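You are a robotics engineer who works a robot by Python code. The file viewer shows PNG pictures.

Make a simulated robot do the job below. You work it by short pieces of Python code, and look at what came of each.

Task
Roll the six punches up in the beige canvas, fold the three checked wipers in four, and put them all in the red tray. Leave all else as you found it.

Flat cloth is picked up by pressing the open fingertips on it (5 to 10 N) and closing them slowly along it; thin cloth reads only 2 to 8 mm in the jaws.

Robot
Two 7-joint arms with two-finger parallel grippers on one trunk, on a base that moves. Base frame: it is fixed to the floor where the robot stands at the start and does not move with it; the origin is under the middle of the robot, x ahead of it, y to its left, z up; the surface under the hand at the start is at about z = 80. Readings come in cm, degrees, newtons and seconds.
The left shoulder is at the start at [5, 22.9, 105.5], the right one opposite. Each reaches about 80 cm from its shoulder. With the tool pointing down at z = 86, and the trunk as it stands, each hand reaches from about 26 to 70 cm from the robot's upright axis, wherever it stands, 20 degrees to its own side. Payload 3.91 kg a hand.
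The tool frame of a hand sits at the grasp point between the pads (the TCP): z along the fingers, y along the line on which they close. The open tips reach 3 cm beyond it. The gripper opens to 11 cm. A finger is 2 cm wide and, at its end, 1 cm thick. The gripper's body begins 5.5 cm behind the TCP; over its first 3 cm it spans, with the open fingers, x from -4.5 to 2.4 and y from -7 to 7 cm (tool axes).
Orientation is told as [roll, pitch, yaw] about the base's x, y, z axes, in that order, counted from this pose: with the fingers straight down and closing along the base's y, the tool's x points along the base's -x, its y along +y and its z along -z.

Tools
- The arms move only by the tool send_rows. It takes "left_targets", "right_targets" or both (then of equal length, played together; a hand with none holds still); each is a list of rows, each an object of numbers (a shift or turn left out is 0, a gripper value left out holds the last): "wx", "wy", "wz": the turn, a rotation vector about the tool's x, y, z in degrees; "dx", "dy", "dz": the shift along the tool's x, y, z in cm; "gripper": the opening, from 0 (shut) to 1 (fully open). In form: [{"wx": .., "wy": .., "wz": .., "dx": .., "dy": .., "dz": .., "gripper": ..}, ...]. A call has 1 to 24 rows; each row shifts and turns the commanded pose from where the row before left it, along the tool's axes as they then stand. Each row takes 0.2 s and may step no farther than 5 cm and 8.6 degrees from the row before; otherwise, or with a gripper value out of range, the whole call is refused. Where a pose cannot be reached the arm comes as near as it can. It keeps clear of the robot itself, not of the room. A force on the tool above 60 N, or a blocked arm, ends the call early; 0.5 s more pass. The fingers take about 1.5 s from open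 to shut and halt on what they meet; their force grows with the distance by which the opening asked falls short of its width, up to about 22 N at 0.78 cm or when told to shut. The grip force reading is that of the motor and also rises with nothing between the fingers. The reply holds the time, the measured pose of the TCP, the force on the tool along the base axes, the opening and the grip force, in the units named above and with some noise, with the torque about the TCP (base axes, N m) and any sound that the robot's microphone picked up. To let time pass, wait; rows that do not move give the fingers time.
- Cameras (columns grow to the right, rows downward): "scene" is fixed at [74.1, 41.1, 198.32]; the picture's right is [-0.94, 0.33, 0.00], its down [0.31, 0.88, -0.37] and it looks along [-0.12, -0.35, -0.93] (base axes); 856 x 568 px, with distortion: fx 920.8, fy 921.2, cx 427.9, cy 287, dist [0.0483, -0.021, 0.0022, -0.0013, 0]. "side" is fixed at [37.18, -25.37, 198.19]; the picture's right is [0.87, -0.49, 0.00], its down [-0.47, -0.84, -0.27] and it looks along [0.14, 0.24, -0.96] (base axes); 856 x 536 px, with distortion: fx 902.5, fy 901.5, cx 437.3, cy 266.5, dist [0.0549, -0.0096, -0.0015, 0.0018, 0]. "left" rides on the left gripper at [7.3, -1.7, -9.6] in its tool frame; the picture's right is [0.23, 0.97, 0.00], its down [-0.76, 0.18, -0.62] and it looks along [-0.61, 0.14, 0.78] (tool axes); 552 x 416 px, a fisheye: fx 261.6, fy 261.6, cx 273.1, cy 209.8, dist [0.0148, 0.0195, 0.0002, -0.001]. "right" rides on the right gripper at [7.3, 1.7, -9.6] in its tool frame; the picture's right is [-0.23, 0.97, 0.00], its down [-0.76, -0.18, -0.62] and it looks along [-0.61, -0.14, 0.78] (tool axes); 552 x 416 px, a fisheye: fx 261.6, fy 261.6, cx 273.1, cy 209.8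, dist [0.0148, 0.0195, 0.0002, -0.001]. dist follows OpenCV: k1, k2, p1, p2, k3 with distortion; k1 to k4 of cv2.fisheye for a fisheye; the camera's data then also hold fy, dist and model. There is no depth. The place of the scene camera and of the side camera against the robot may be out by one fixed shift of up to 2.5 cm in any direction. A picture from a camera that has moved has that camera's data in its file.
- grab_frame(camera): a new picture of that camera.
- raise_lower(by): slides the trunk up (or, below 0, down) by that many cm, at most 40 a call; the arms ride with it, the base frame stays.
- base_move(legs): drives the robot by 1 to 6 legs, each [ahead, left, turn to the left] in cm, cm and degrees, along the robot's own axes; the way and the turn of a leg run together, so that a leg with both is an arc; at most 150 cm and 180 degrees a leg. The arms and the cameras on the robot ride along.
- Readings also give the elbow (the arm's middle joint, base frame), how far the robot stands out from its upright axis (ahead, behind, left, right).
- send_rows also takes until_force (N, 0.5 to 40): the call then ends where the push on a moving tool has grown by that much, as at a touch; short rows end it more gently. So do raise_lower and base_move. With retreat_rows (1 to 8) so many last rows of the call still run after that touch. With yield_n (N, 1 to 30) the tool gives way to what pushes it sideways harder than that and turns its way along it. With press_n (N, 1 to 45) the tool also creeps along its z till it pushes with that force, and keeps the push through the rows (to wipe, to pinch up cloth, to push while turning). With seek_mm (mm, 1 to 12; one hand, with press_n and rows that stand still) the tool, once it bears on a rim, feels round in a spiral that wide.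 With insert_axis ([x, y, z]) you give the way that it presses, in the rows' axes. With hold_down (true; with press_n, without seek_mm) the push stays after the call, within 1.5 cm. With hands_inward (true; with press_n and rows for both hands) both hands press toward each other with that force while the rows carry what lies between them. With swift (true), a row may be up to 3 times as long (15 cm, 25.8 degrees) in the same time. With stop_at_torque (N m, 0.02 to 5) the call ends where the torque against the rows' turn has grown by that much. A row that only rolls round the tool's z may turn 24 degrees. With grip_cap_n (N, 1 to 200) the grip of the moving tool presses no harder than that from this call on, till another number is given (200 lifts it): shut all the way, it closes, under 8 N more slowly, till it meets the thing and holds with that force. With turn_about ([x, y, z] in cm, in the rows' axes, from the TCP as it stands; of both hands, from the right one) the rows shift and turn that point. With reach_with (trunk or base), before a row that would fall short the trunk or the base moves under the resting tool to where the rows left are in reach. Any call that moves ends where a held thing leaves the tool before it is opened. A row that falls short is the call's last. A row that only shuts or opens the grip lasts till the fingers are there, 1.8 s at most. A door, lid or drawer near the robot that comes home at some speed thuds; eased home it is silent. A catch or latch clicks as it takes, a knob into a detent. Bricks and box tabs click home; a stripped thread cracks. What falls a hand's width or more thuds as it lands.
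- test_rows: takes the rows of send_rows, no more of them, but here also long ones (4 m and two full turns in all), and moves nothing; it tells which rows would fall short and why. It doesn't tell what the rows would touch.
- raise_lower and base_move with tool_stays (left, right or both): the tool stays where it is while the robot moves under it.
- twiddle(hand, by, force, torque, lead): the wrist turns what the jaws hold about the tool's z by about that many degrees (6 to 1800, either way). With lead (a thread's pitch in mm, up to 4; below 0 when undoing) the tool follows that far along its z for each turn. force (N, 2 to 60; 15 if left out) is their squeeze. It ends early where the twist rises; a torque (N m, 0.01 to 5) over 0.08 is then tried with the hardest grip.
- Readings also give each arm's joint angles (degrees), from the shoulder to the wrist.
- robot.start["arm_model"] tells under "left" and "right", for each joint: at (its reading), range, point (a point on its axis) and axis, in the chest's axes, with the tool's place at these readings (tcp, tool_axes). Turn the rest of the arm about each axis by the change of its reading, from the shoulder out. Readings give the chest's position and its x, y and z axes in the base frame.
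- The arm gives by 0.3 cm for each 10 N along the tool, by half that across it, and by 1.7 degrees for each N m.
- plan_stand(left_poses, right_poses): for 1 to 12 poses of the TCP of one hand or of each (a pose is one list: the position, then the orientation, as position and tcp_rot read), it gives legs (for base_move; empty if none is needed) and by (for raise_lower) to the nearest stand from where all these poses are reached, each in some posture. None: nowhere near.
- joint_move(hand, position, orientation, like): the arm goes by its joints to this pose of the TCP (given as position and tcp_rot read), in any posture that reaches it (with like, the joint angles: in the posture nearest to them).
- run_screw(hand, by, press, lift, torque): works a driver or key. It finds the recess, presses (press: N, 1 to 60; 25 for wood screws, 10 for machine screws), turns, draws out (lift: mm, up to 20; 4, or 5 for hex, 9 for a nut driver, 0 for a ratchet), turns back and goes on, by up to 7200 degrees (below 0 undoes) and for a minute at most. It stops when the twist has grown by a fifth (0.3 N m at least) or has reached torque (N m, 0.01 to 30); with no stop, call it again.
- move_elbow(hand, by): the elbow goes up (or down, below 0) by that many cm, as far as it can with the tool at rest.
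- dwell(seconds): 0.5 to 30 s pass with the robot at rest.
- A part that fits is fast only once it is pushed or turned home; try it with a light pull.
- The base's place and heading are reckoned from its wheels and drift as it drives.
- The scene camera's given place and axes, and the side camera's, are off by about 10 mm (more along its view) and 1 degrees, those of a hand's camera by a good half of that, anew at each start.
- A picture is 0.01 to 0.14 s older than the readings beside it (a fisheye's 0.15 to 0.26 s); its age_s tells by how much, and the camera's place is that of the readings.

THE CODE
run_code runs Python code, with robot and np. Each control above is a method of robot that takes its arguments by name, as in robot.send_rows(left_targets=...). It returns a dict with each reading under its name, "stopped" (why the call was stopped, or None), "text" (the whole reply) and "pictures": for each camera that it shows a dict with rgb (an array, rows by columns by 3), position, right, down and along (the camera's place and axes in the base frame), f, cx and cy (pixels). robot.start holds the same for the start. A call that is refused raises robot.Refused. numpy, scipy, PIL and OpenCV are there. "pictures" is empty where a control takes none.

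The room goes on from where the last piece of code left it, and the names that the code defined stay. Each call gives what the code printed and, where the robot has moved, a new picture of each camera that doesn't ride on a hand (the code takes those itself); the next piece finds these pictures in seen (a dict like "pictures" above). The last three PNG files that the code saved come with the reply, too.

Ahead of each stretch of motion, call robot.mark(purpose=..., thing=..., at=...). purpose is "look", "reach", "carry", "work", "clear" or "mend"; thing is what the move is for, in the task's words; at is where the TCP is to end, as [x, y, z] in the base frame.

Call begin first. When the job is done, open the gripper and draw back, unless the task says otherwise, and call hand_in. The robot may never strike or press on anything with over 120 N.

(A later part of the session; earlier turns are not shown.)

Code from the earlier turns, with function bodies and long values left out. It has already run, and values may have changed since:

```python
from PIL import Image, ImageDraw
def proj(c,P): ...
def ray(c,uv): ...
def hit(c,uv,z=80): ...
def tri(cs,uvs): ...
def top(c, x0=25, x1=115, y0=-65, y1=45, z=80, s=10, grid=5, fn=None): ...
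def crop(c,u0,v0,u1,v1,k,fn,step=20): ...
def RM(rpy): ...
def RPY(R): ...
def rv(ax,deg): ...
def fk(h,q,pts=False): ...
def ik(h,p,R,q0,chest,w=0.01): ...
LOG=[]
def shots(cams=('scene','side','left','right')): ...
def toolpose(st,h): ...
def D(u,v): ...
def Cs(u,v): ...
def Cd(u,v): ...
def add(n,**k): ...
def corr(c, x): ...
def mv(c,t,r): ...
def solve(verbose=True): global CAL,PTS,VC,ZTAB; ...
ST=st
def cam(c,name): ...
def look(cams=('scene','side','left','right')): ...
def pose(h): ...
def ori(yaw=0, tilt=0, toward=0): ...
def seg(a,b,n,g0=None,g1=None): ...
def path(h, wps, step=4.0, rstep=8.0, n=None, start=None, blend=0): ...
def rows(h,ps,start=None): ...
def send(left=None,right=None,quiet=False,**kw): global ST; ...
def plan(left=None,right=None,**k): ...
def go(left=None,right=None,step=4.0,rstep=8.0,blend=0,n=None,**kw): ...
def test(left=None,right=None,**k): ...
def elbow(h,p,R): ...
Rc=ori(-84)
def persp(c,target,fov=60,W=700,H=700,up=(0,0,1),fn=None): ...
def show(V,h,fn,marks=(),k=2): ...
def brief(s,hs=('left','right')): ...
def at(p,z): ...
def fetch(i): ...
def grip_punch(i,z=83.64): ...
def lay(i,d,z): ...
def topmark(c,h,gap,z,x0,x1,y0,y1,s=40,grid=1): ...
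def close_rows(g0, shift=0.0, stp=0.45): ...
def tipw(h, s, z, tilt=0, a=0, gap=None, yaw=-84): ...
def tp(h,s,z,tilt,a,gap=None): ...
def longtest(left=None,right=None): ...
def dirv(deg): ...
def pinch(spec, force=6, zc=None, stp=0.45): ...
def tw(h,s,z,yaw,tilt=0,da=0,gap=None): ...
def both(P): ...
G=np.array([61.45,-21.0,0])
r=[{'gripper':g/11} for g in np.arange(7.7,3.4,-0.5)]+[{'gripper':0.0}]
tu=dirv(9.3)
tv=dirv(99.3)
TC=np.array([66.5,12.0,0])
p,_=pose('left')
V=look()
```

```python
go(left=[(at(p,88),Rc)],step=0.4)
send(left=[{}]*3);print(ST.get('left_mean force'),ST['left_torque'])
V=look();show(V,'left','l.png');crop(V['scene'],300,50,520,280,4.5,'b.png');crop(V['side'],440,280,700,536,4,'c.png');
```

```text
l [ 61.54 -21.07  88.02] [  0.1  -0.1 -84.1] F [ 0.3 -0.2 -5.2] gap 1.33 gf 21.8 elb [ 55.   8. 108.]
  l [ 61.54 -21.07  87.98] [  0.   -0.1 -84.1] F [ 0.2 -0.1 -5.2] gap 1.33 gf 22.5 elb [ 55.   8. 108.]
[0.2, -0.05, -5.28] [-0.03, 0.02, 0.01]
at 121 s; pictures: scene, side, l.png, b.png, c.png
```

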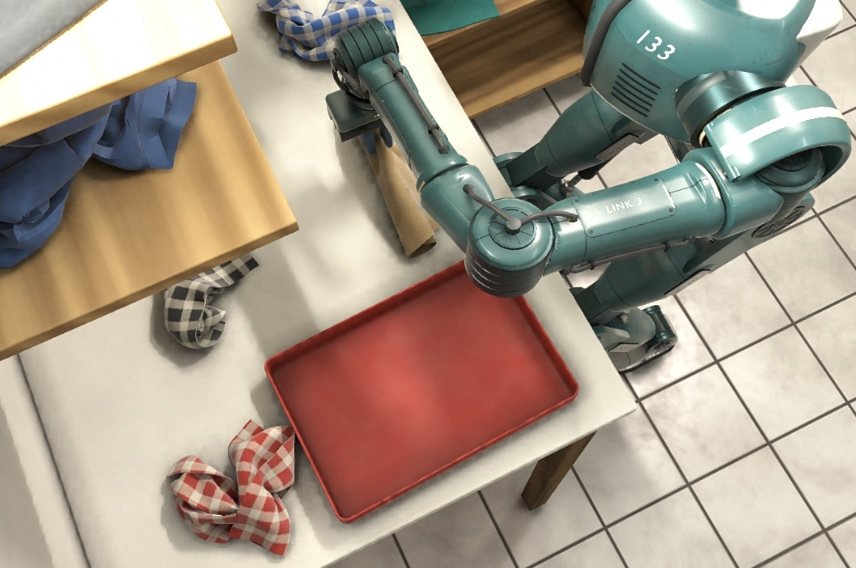

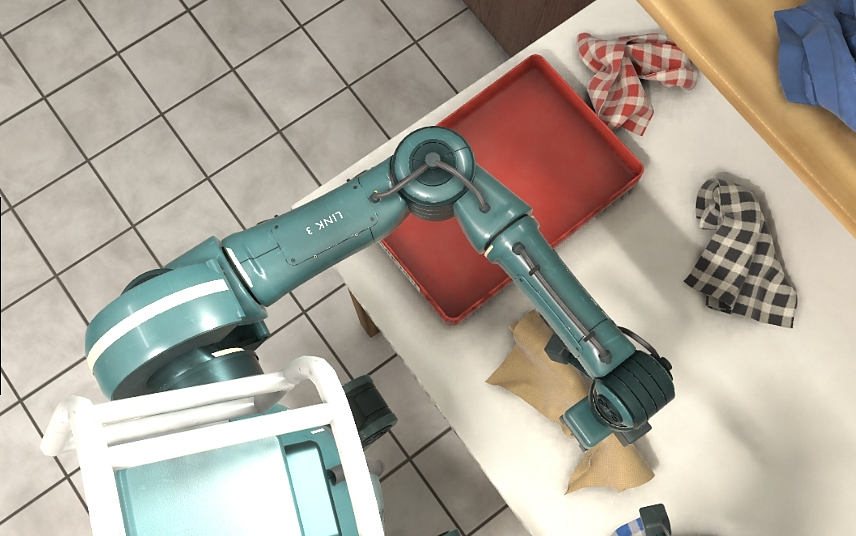

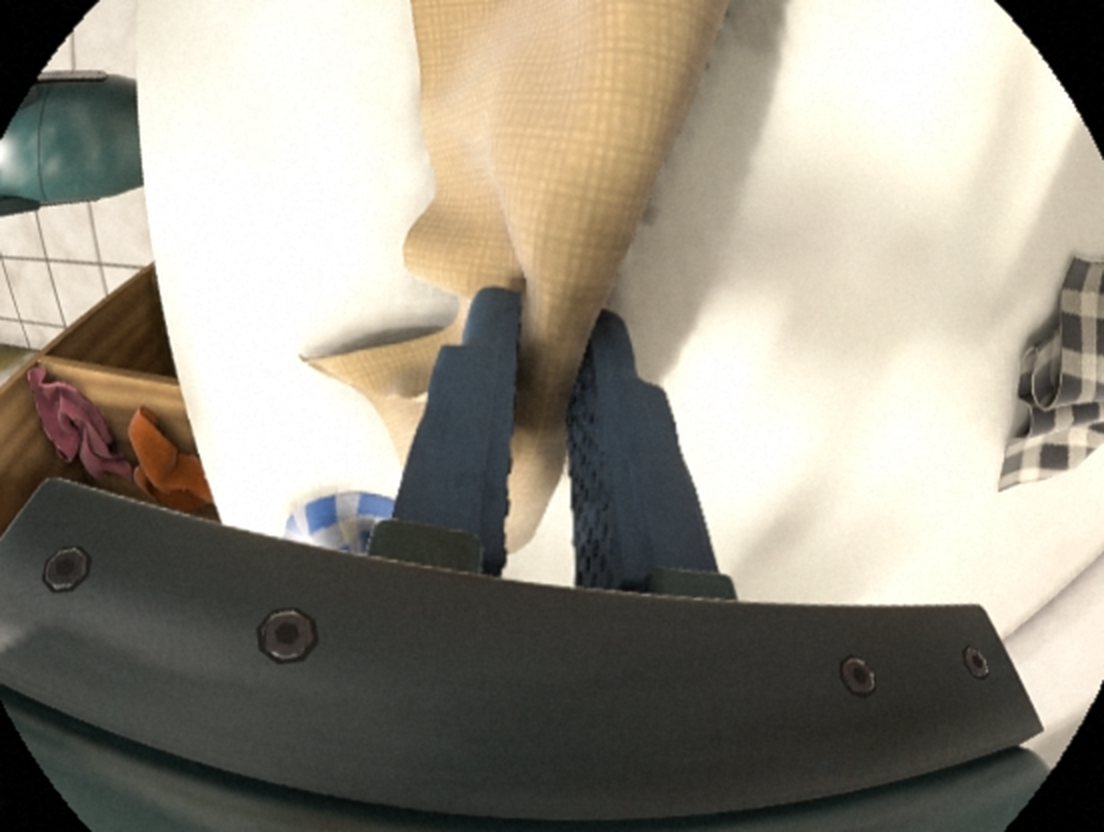

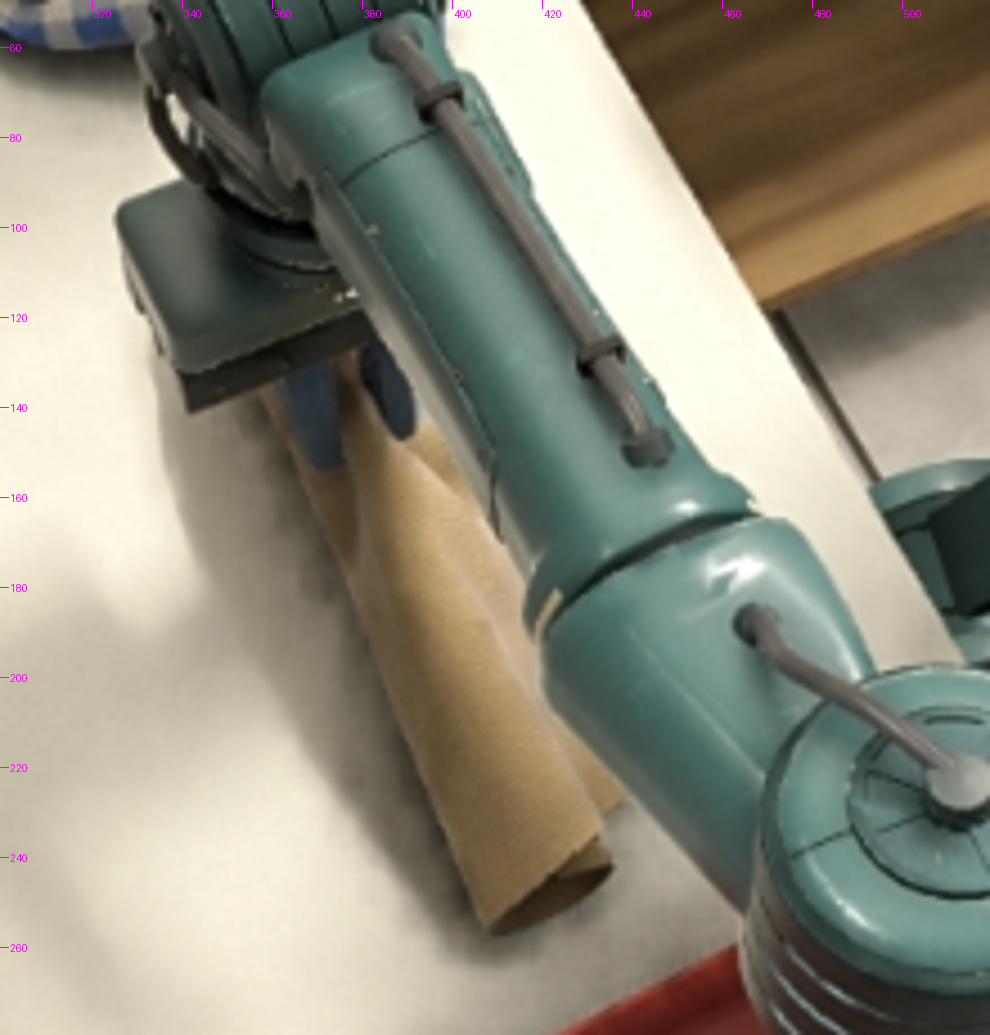

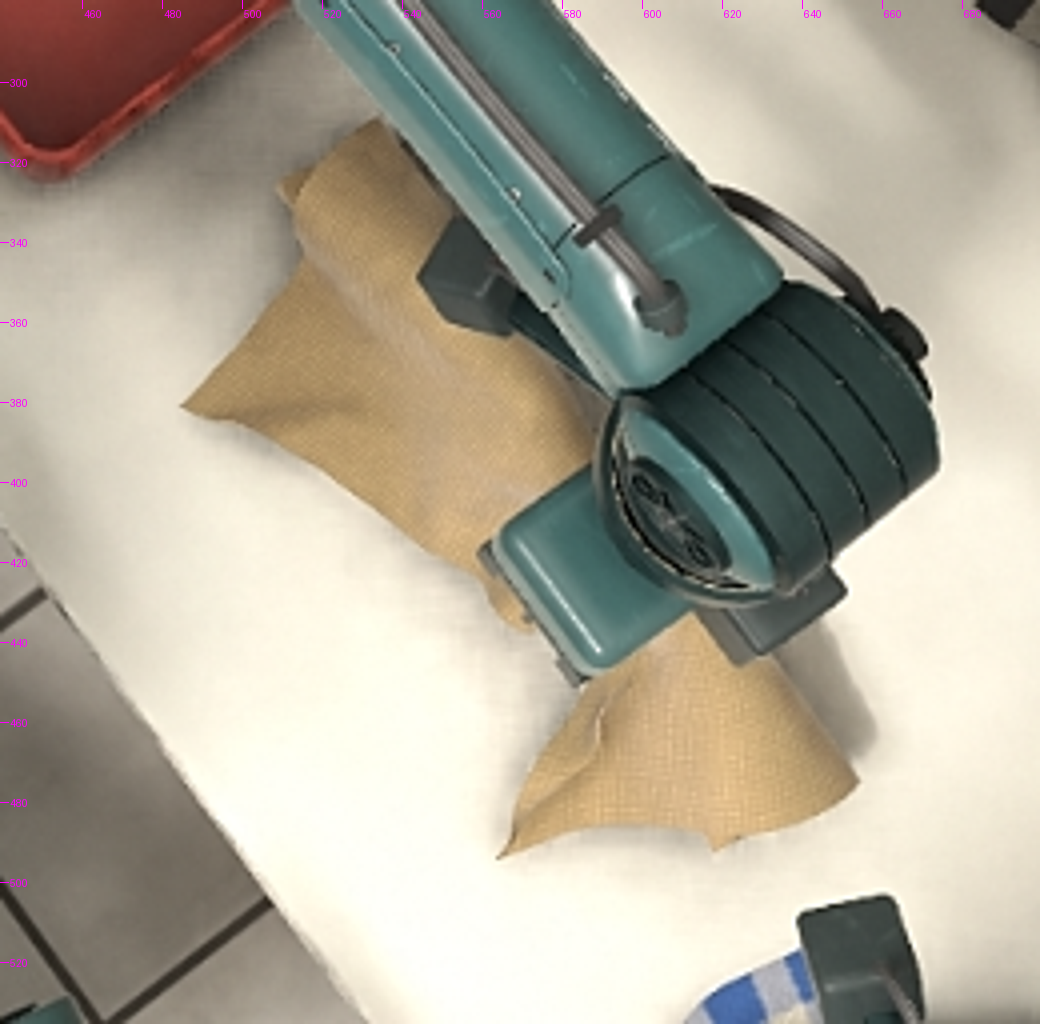

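```python
GB=TC-2.7*tu
def rw(v,ztip,tilt,gap=None,u=0):
    R=ori(-170.7,tilt,-80.7);t=at(GB+v*tv+u*tu,ztip);return (t-3*R[:,2],R,gap)
W=[((61.6,-20.5,94),ori(-92)),rw(-19,91.5,10),rw(-13,90,30)]
W2=[rw(-10.5,87.4,38),rw(-7.6,84.8,42),rw(-2.5,81.9,50)]
longtest(left=W+W2)
for w in W+W2: print(elbow('left',w[0],w[1]))
go(left=W,step=2,rstep=4.5,blend=1)
V=look();show(V,'left','l.png');crop(V['scene'],260,170,560,400,3.5,'b.png');crop(V['side'],400,170,700,400,3.5,'c.png');
```

```text
every row is in reach
(array([100.,   5., -89.,  85., 100., -93., -12.]), np.float64(0.0), array([ 55.,   9., 111.]))
(array([  95.,   31.,  -83.,   94.,   98.,  -90., -106.]), np.float64(0.0), array([ 52.,  22., 108.]))
(array([  83.,   52.,  -74.,  105.,  103.,  -75., -119.]), np.float64(0.0), array([ 44.,  32., 103.]))
(array([  75.,   60.,  -72.,  106.,  107.,  -66., -130.]), np.float64(0.0), array([ 41.,  34., 102.]))
(array([  69.,   65.,  -72.,  105.,  112.,  -61., -140.]), np.float64(0.0), array([ 38.,  36., 101.]))
(array([  59.,   72.,  -70.,   99.,  126.,  -58., -161.]), np.float64(0.0), array([ 34.,  37., 100.]))
  l [ 62.68 -17.58  94.2 ] [   1.9   -1.  -108.5] F [ 0.1 -0.7  0.2] gap 0.0 gf 17.5 elb [ 54.  12. 111.]
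  ! stopped in row 8 (left hand): the held thing left the tool; the commanded pose is now the measured one ['stopped in row 8 (left hand): the held thing left the tool; the commanded pose is now the measured one']
at 123 s; pictures: scene, side, l.png, b.png, c.png
```

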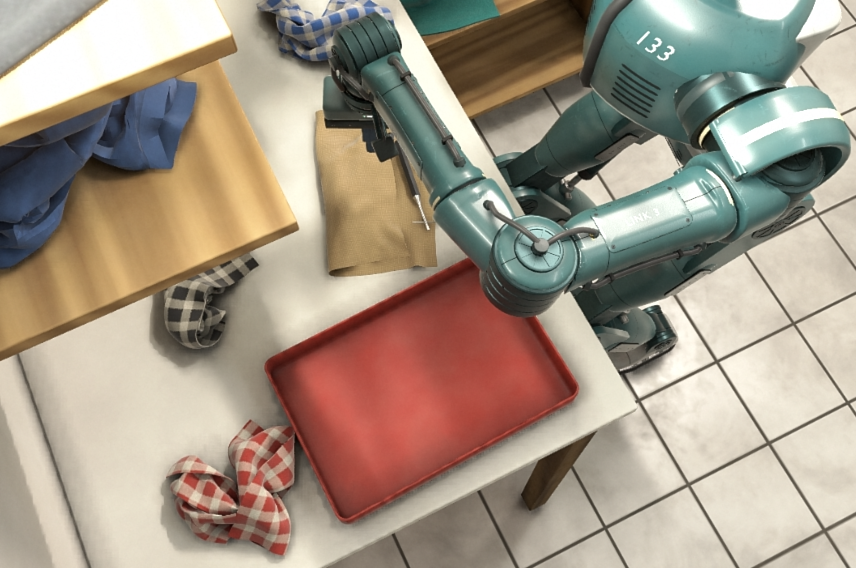

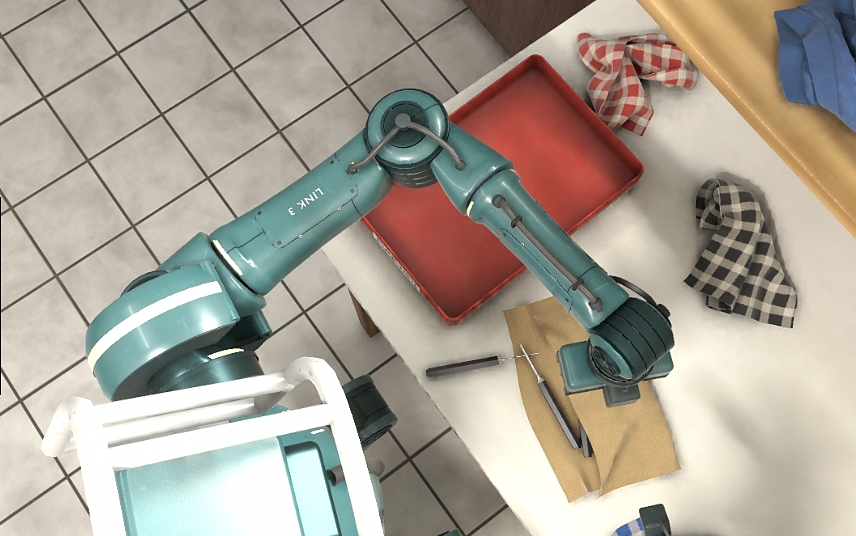

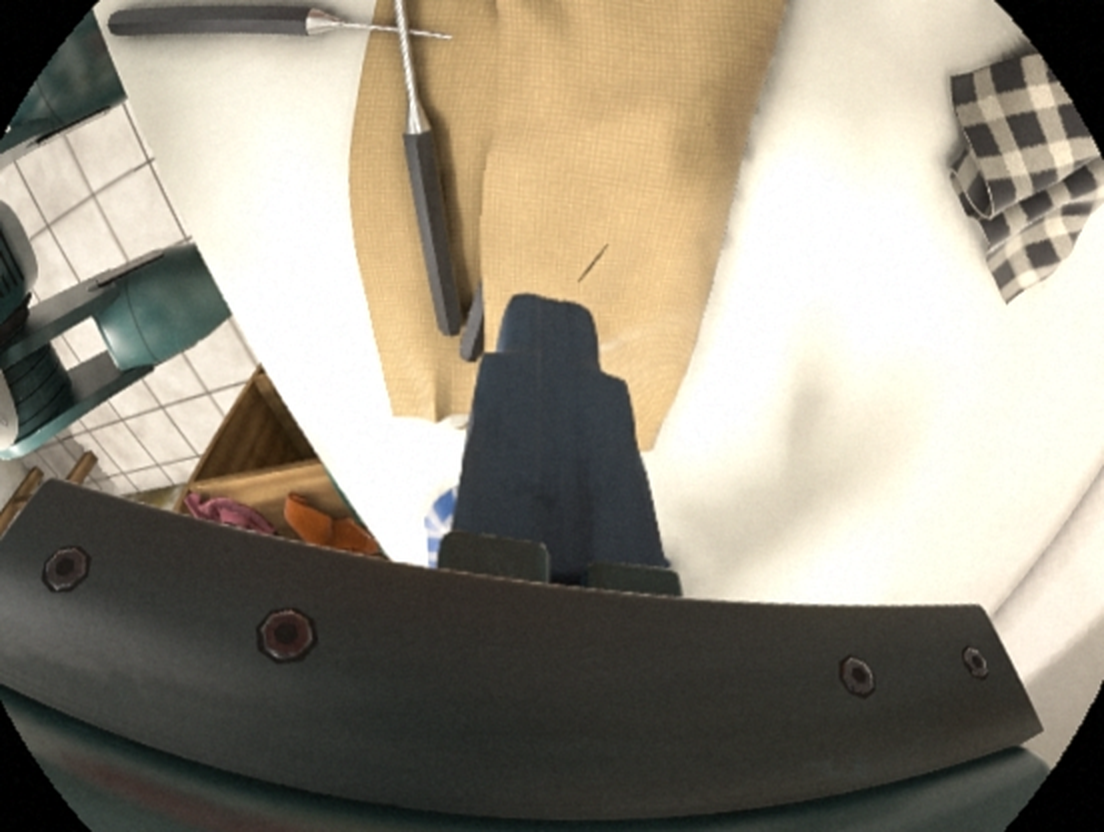

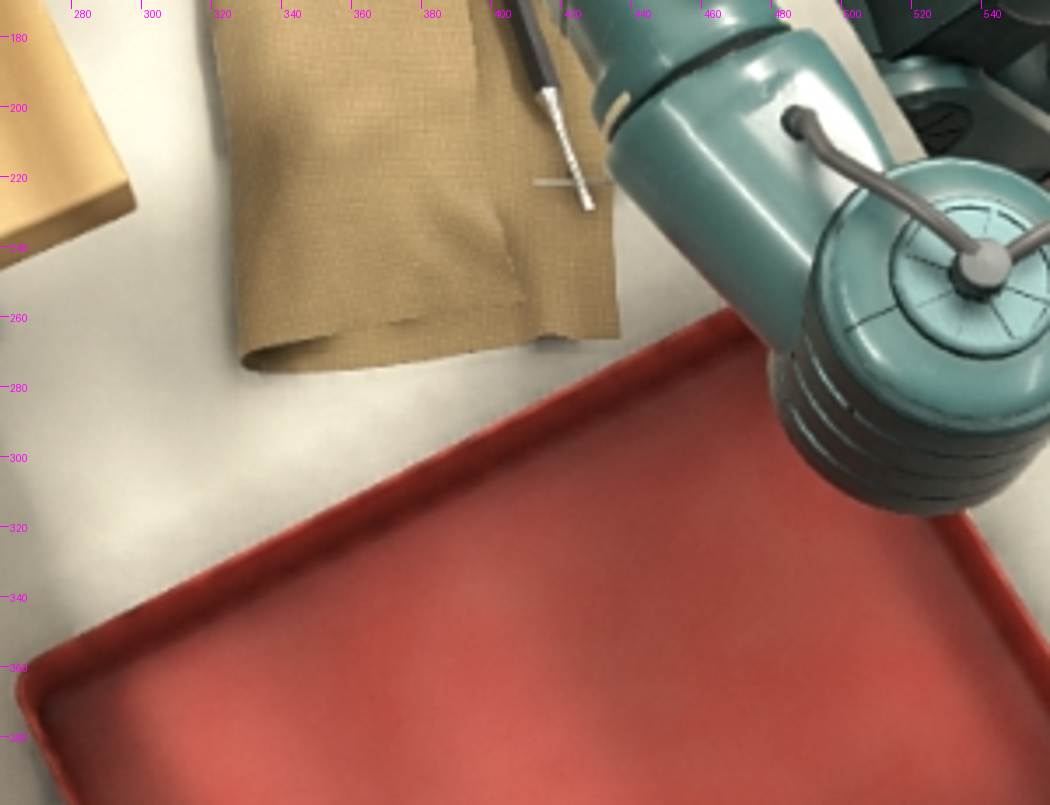

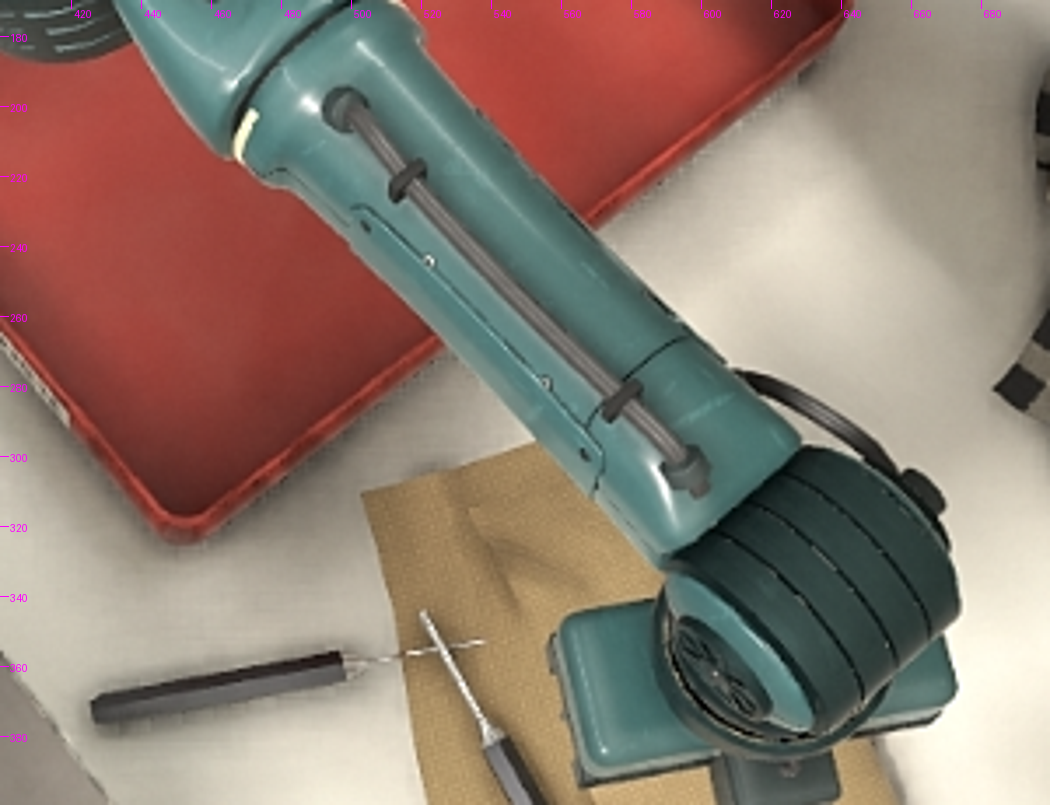

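```python
print(LOG[-1])
top(V['left'],x0=42,x1=78,y0=-38,y1=2,z=80.5,s=28,grid=2,fn='a.png')
top(V['side'],x0=42,x1=78,y0=-38,y1=2,z=80.2,s=28,grid=2,fn='b.png')
top(V['scene'],x0=42,x1=78,y0=-38,y1=2,z=80.2,s=28,grid=2,fn='c.png');
```

```text
clock: 122.9
left_position: [62.68, -17.58, 94.2]
left_tcp_rot: [1.9, -1.0, -108.5]
left_force: [0.1, -0.7, 0.2]
left_torque: [0.1, 0.04, 0.01]
left_finger_gap: 0.0
left_gripper_force: 17.5
left_joint angles: [100.1, 10.3, -88.3, 88.5, 98.7, -91.9, -30.0]
left_elbow: [54.31, 11.9, 110.89]
right_position: [54.98, -41.06, 96.04]
right_tcp_rot: [0.1, 0.4, -83.9]
right_force: [0.3, 0.2, 0.0]
right_torque: [-0.03, 0.04, 0.0]
right_finger_gap: 5.0
right_gripper_force: 0.1
right_joint angles: [130.1, 64.1, -116.4, 123.1, -70.3, 89.5, -41.0]
right_elbow: [36.22, -64.71, 114.5]
left joints allow a turn about the tool's z of: [140.0, -230.0]
trunk travel left (down, up): [-27.4, 22.9]
robot x, y, heading: [18.93, -14.07, 0.1]
stands out: [49.0, 30.0, 32.0, 57.0]
chest position: [18.97, -14.74, 105.43]
chest axes: [[1.0, 0.0022, 0.0], [-0.0022, 1.0, 0.0001], [0.0, -0.0001, 1.0]]
stopped in row 8 (left hand): the held thing left the tool; the commanded pose is now the measured one
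at 123 s; pictures: a.png, b.png, c.png
```

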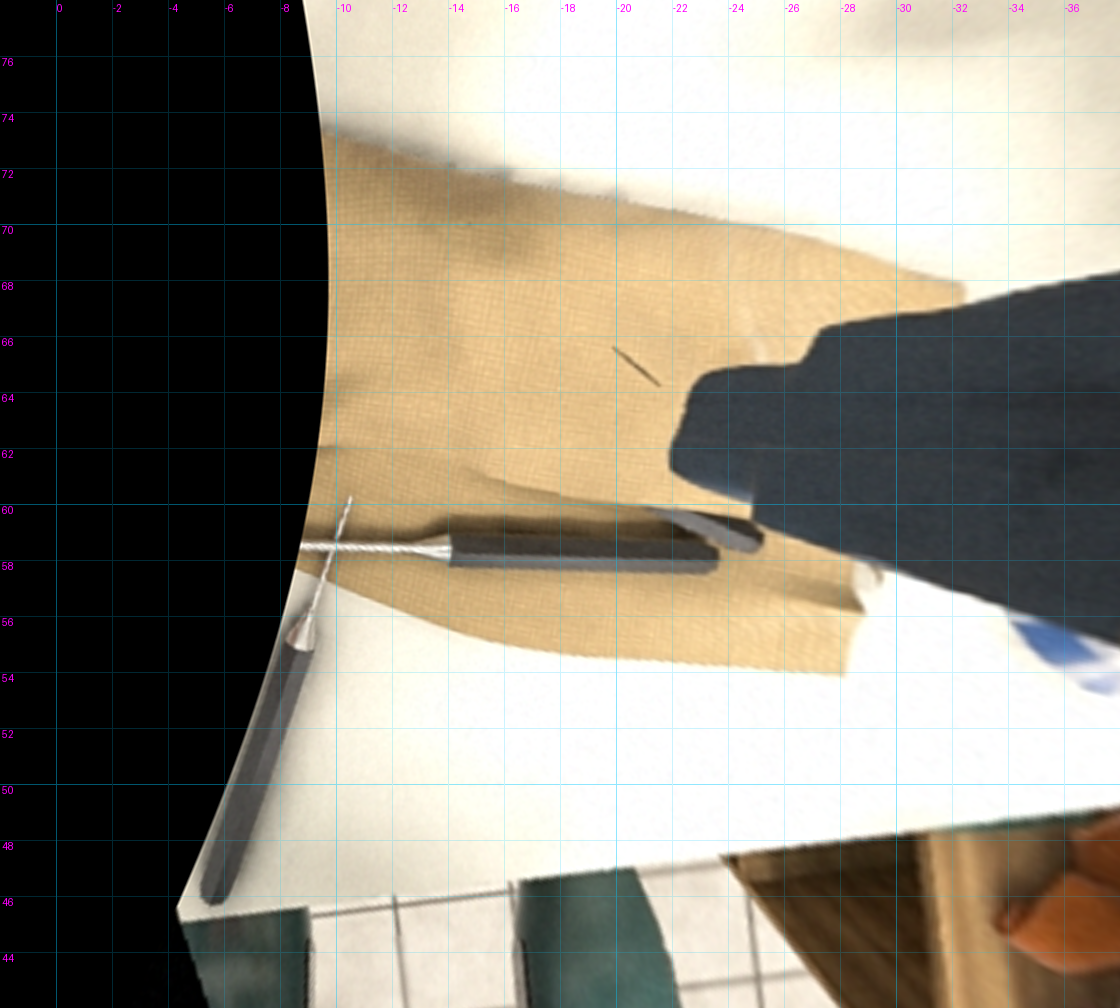

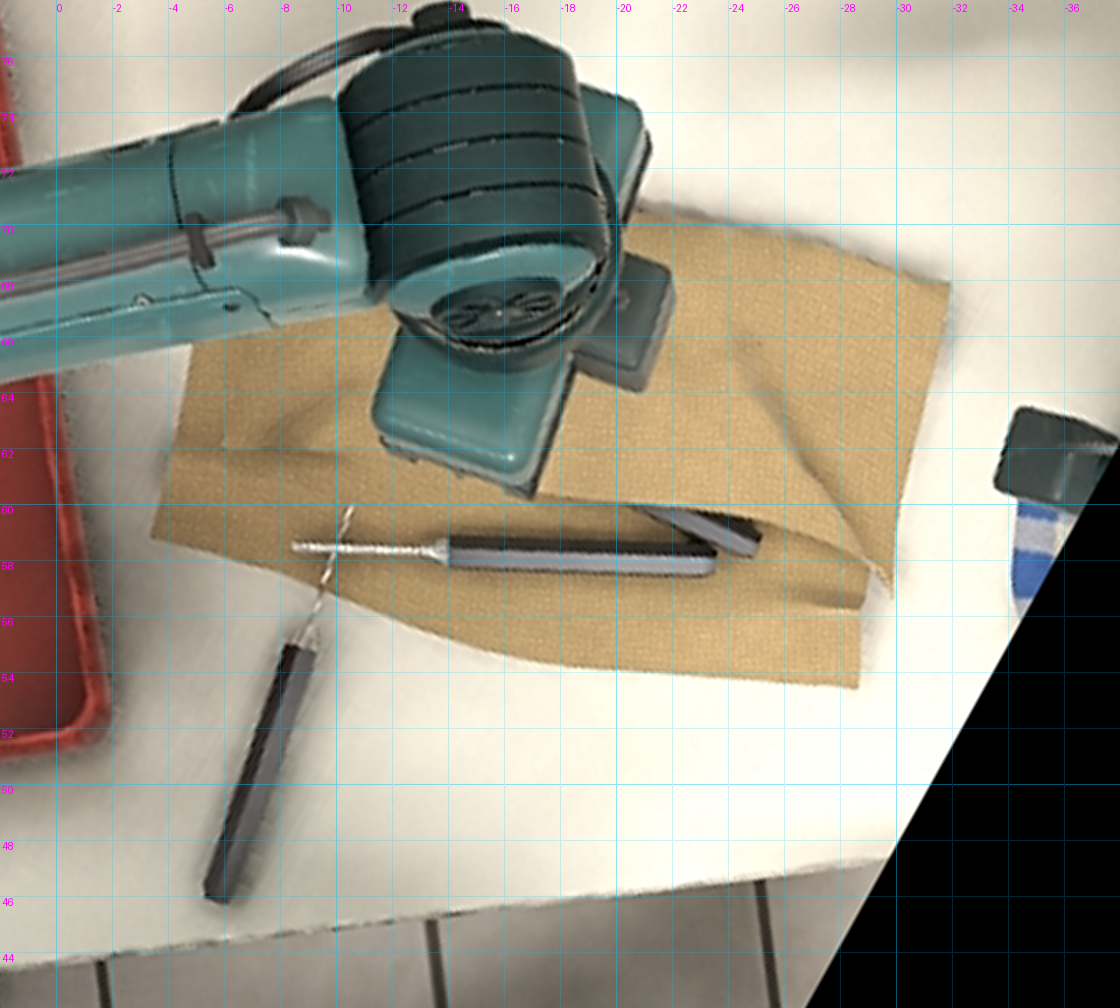

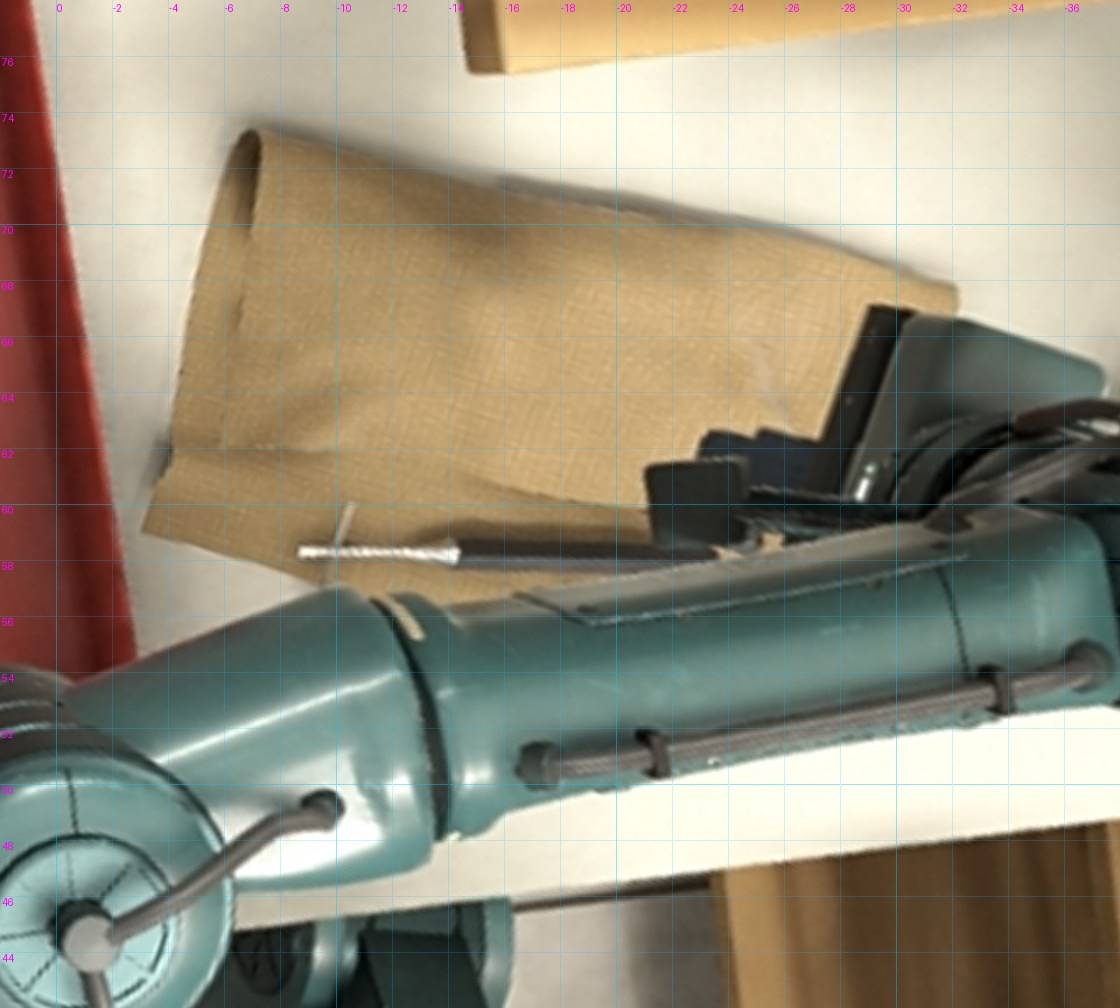

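```python
b6=np.array([45.85,-5.6,0]);t6=np.array([60.1,-10.5,0]);d6=(t6-b6)/np.linalg.norm(t6-b6);g6=b6+5.0*d6
R6=ori(np.degrees(np.arctan2(d6[1],d6[0])))
robot.mark(purpose='mend',thing='stray punch beside the canvas',at=list(at(g6,83.3)))
longtest(left=[(at(g6,86),R6),(at(g6,83.3),R6),(at(g6-2.5*d6,84),R6)])
go(left=[(at(g6,88.5),R6,3.2),(at(g6,85.3),R6)],step=3)
V=look()
Image.fromarray(topmark(V['left'],'left',3.2,80.75,42,62,-16,0,s=35)).save('a.png');show(V,'left','l.png')
top(V['side'],x0=50,x1=78,y0=-36,y1=0,z=80.5,s=32,grid=2,fn='b.png');
```

```text
every row is in reach
  l [50.54 -7.23 85.26] [  0.    0.  -18.7] F [ 0.1 -0.2  0.3] gap 3.18 gf 0.0 elb [ 51.  23. 108.]
at 126 s; pictures: scene, side, a.png, l.png, b.png
```

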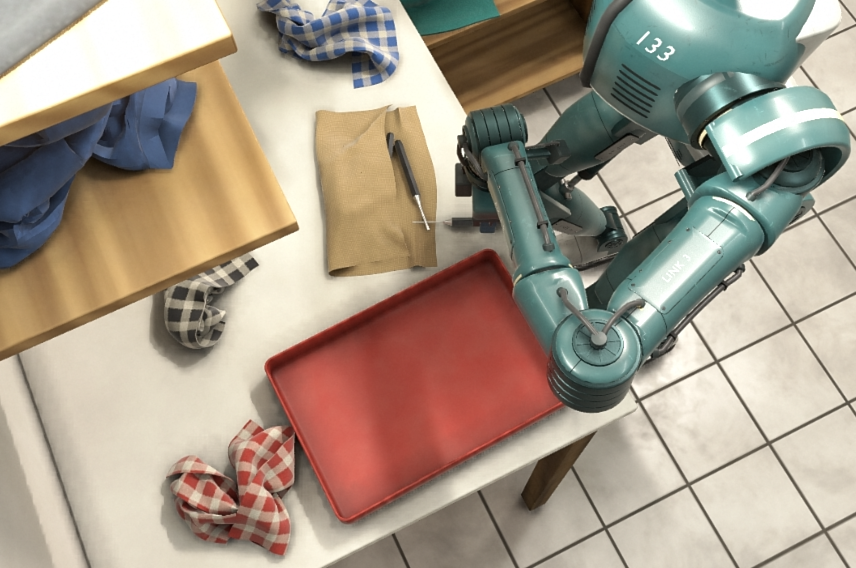

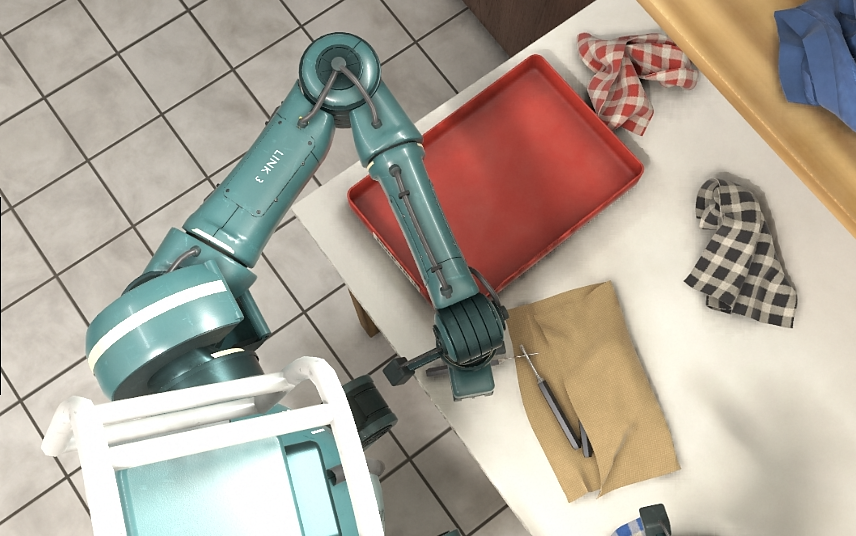

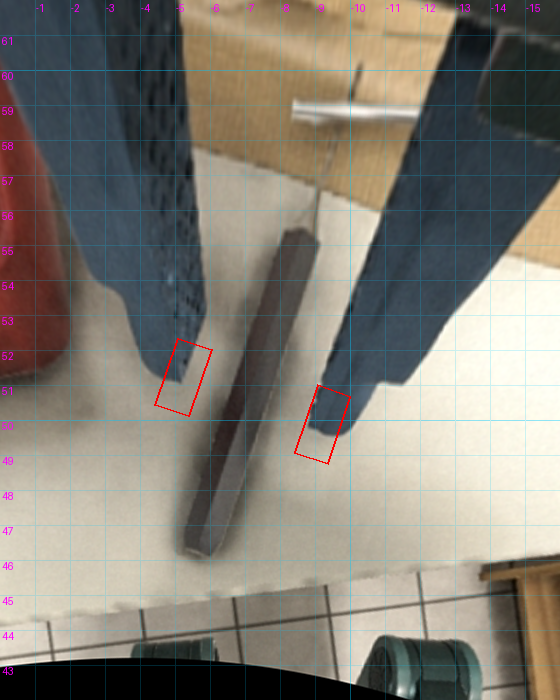

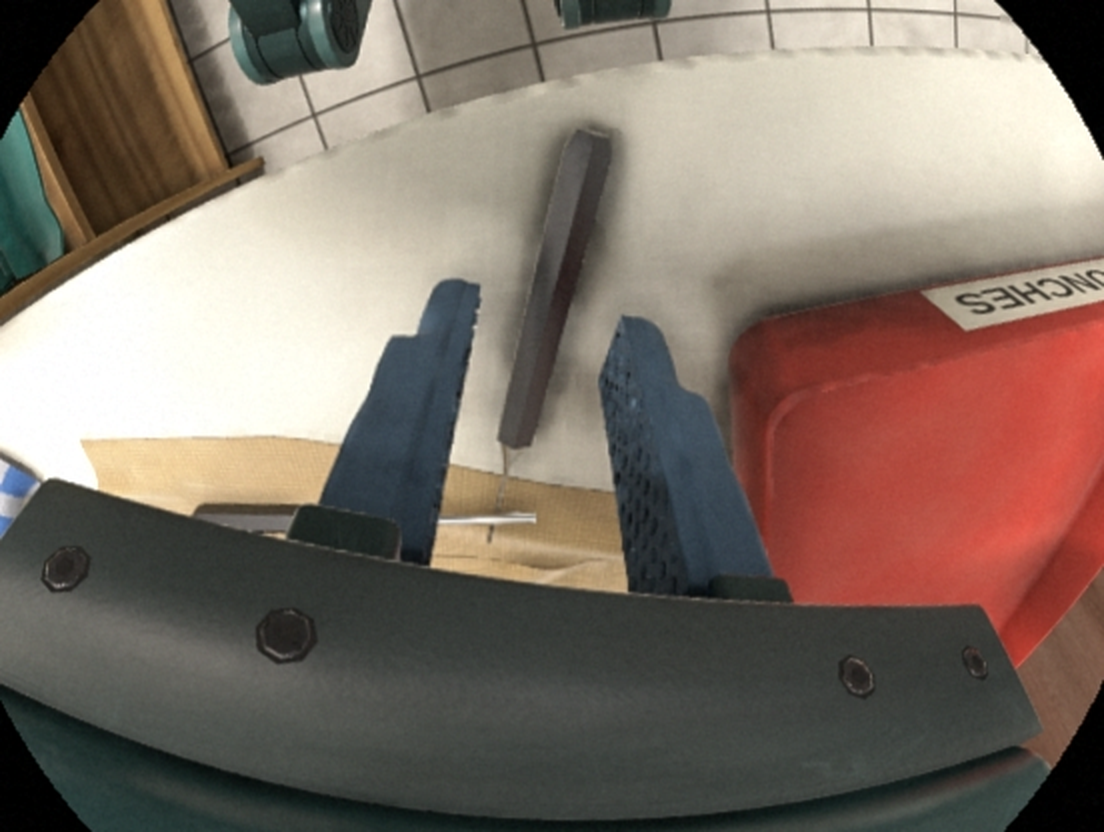

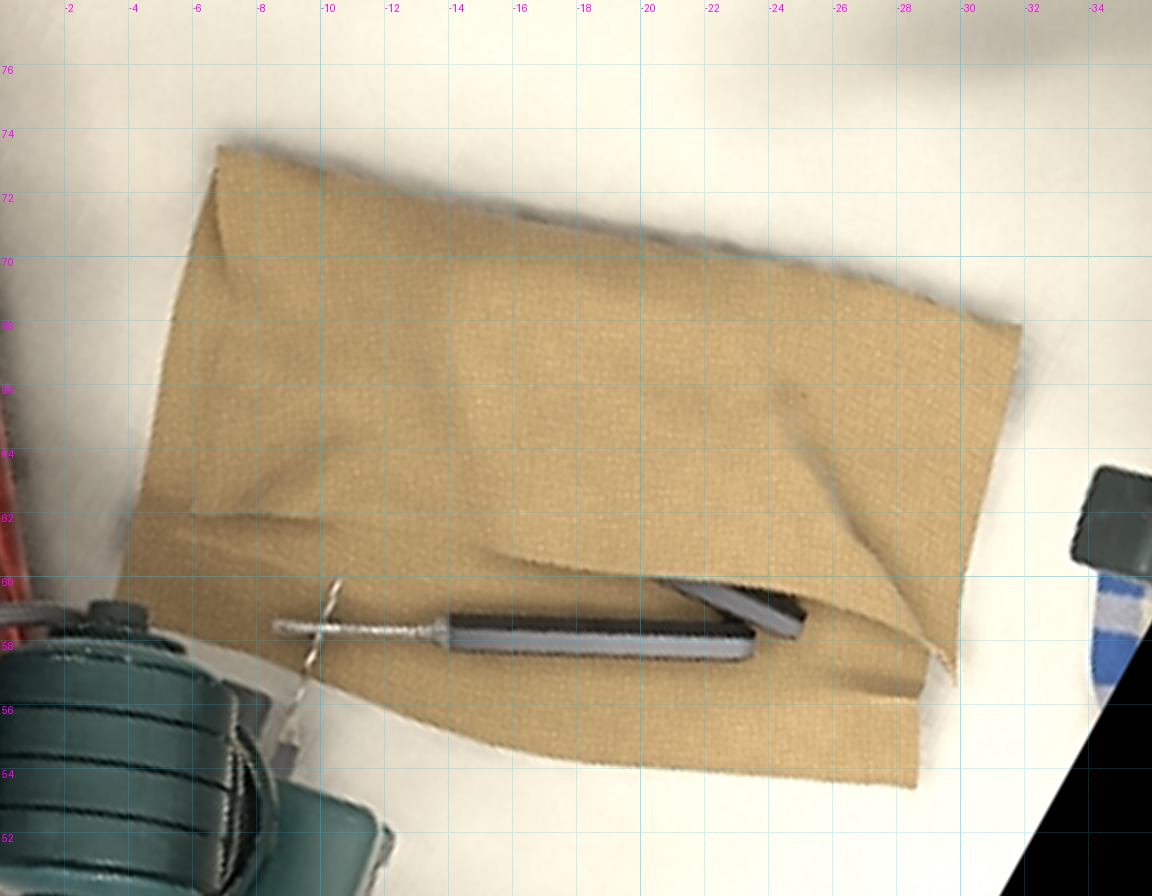

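```python
g6=np.array([50.75,-7.15,0])
go(left=[(at(g6,83.28),R6)],step=0.5,until_force=3)
r=[{'gripper':0.0}]
if ST['stopped']: r=[{'dz':-0.08,'gripper':0.2}]+r
send(left=r)
if 1.0<ST['left_finger_gap']<1.4:
    go(left=[(at(g6-2.6*d6,83.5),R6),(at(g6-3*d6,88),R6)],step=1.2,quiet=True)
    PP=np.array([61.3,-18.9,0]);RP=ori(-21)
    robot.mark(purpose='mend',thing='upper layer of the beige canvas',at=list(at(PP,84.3)))
    go(left=[((54,2,91),ori(-102))],right=[((59,-26,91),ori(-40),3.4),(at(PP,87),RP)],step=3,blend=0.5)
    V=look()
    Image.fromarray(topmark(V['right'],'right',3.4,81.1,52,72,-32,-8,s=40)).save('a.png');show(V,'right','r.png')
```

```text
l [50.77 -7.14 83.21] [  0.    0.  -19.2] F [ 0.  -0.1  0.3] gap 3.18 gf 0.0 elb [ 52.  23. 107.]
  l [50.76 -7.13 83.21] [  0.   -0.1 -19.2] F [0.  0.1 0.3] gap 1.18 gf 22.5 elb [ 51.  22. 107.]
  l [54.08  2.08 91.02] [   0.1   -0.2 -101.8] F [-0.1  0.1 -0.9] gap 1.18 gf 22.3 elb [ 45.  31. 109.]
  r [ 61.28 -18.87  86.95] [ -0.2   0.1 -21.2] F [ 0.1  0.2 -0.1] gap 3.37 gf 0.0 elb [ 53. -47. 114.]
at 132 s; pictures: scene, side, a.png, r.png
```

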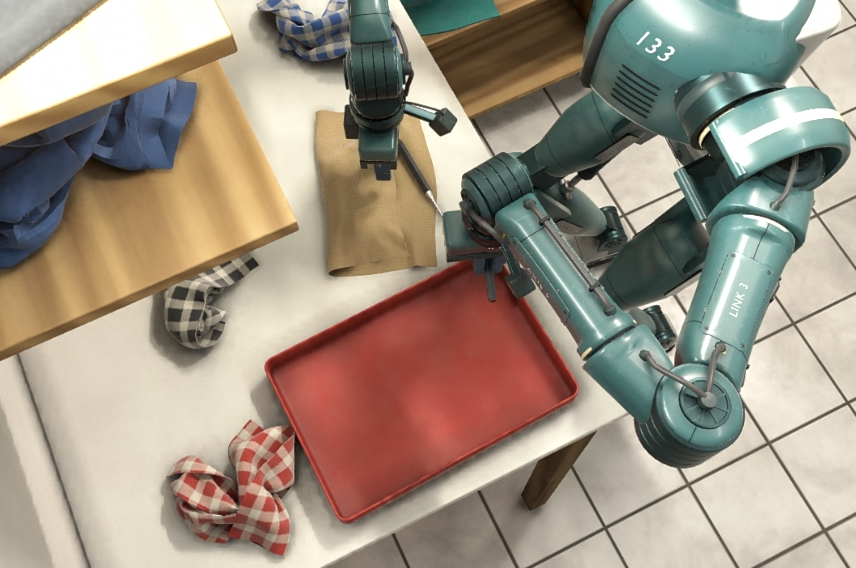

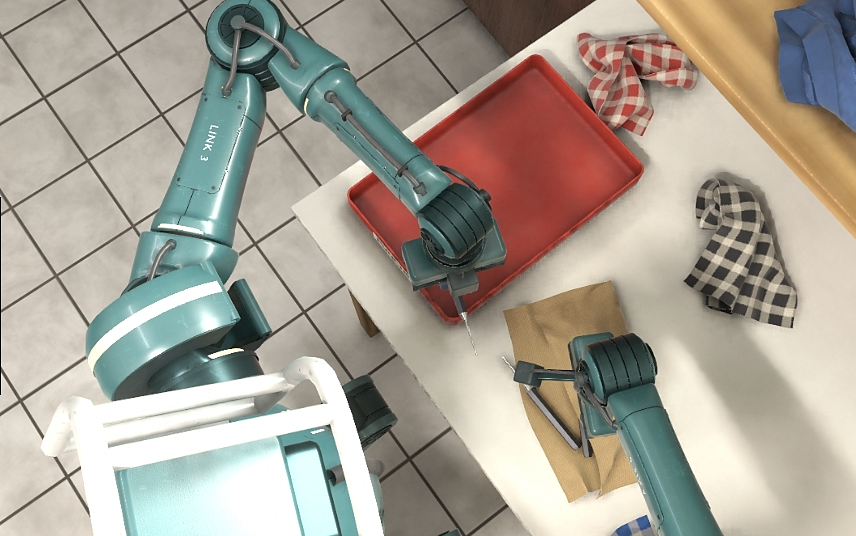

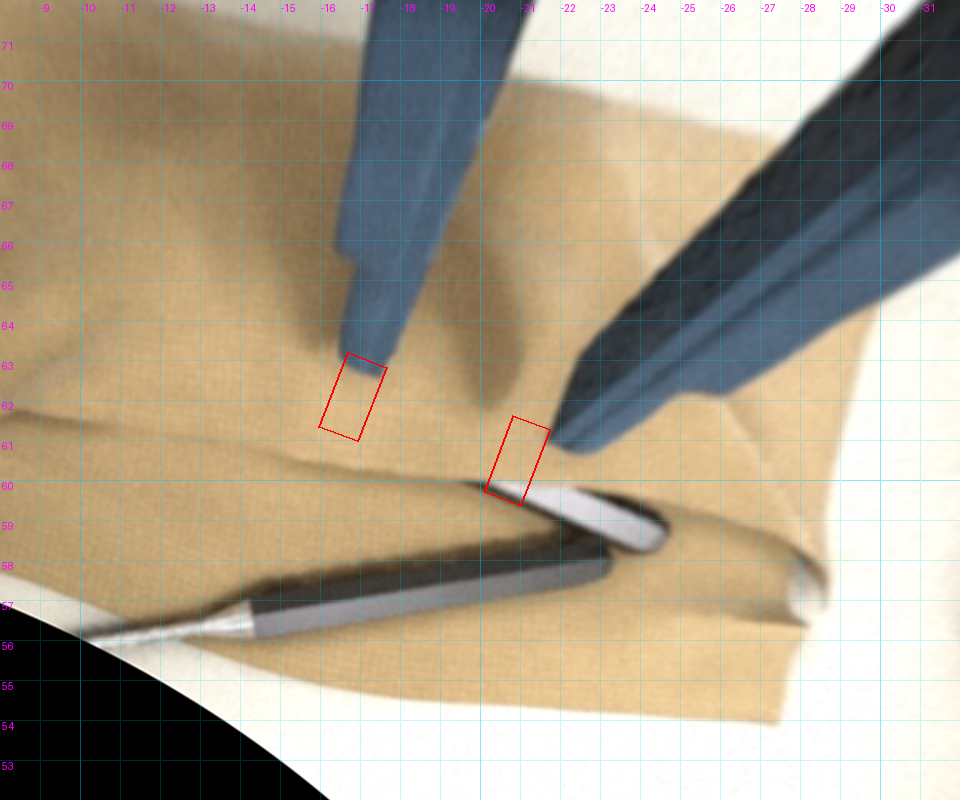

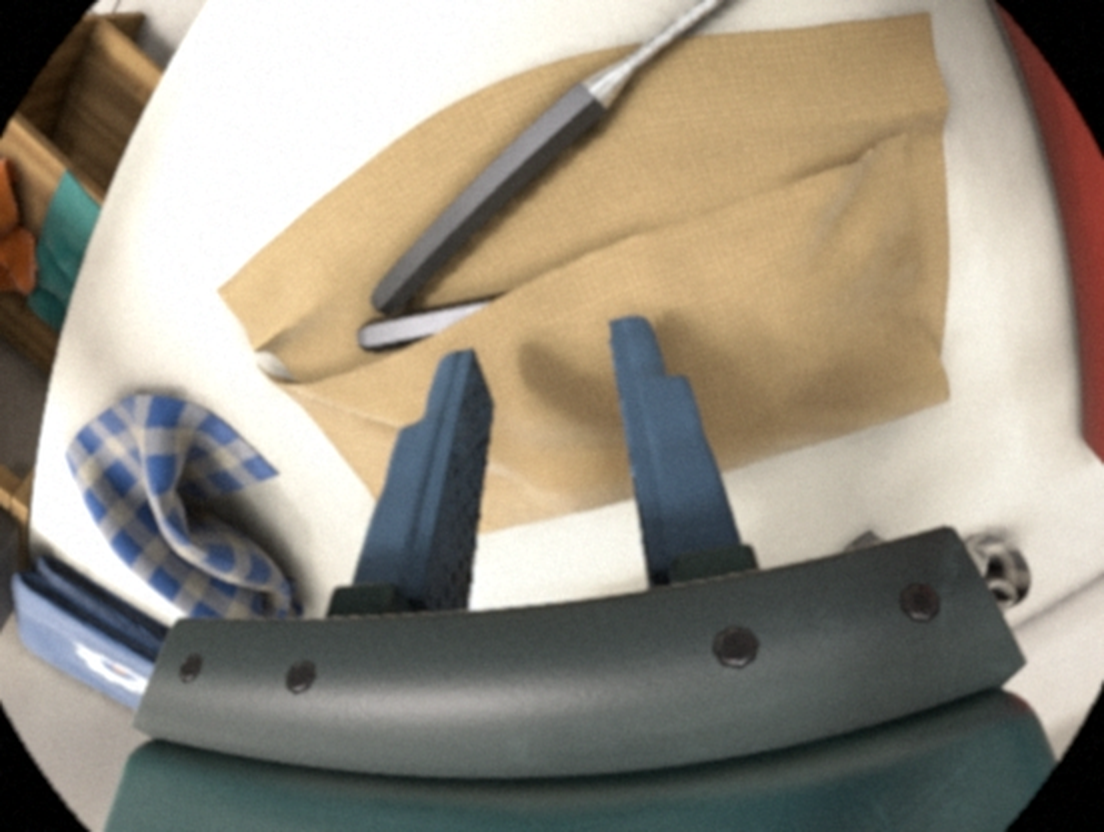

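```python
PP=np.array([61.35,-18.25,0])
go(right=[(at(PP,85.2),RP)],step=1.0,quiet=True)
go(right=[(at(PP,83.7),RP)],step=0.3,until_force=2)
zc=ST['right_position'][2]
if ST['stopped']:
    send(right=[{}]*2,press_n=5)
    send(right=close_rows(3.4,0),press_n=5)
V=look();show(V,'right','r.png')
```

```text
r [ 61.35 -18.3   84.05] [ -0.2  -0.4 -20.8] F [0.1 0.2 1.4] gap 3.37 gf 0.0 elb [ 53. -46. 112.]
  ! stopped in row 6 (right hand): the force on the tool changed by as much as was asked; the commanded pose now lies on the row's line, as far along as the tool got ["stopped in row 6 (right hand): the force on the tool changed by as much as was asked; the commanded pose now lies on the row's line, as far along as the tool got"]
  r [ 61.35 -18.3   84.03] [ -0.2  -0.4 -20.8] F [-0.4  0.   5.2] gap 3.37 gf 0.1 elb [ 53. -46. 112.]
  r [ 61.37 -18.32  84.04] [ -0.1  -0.3 -20.9] F [ 0.  -0.1  4.9] gap 0.18 gf 21.9 elb [ 53. -46. 112.]
at 139 s; pictures: scene, side, r.png
```

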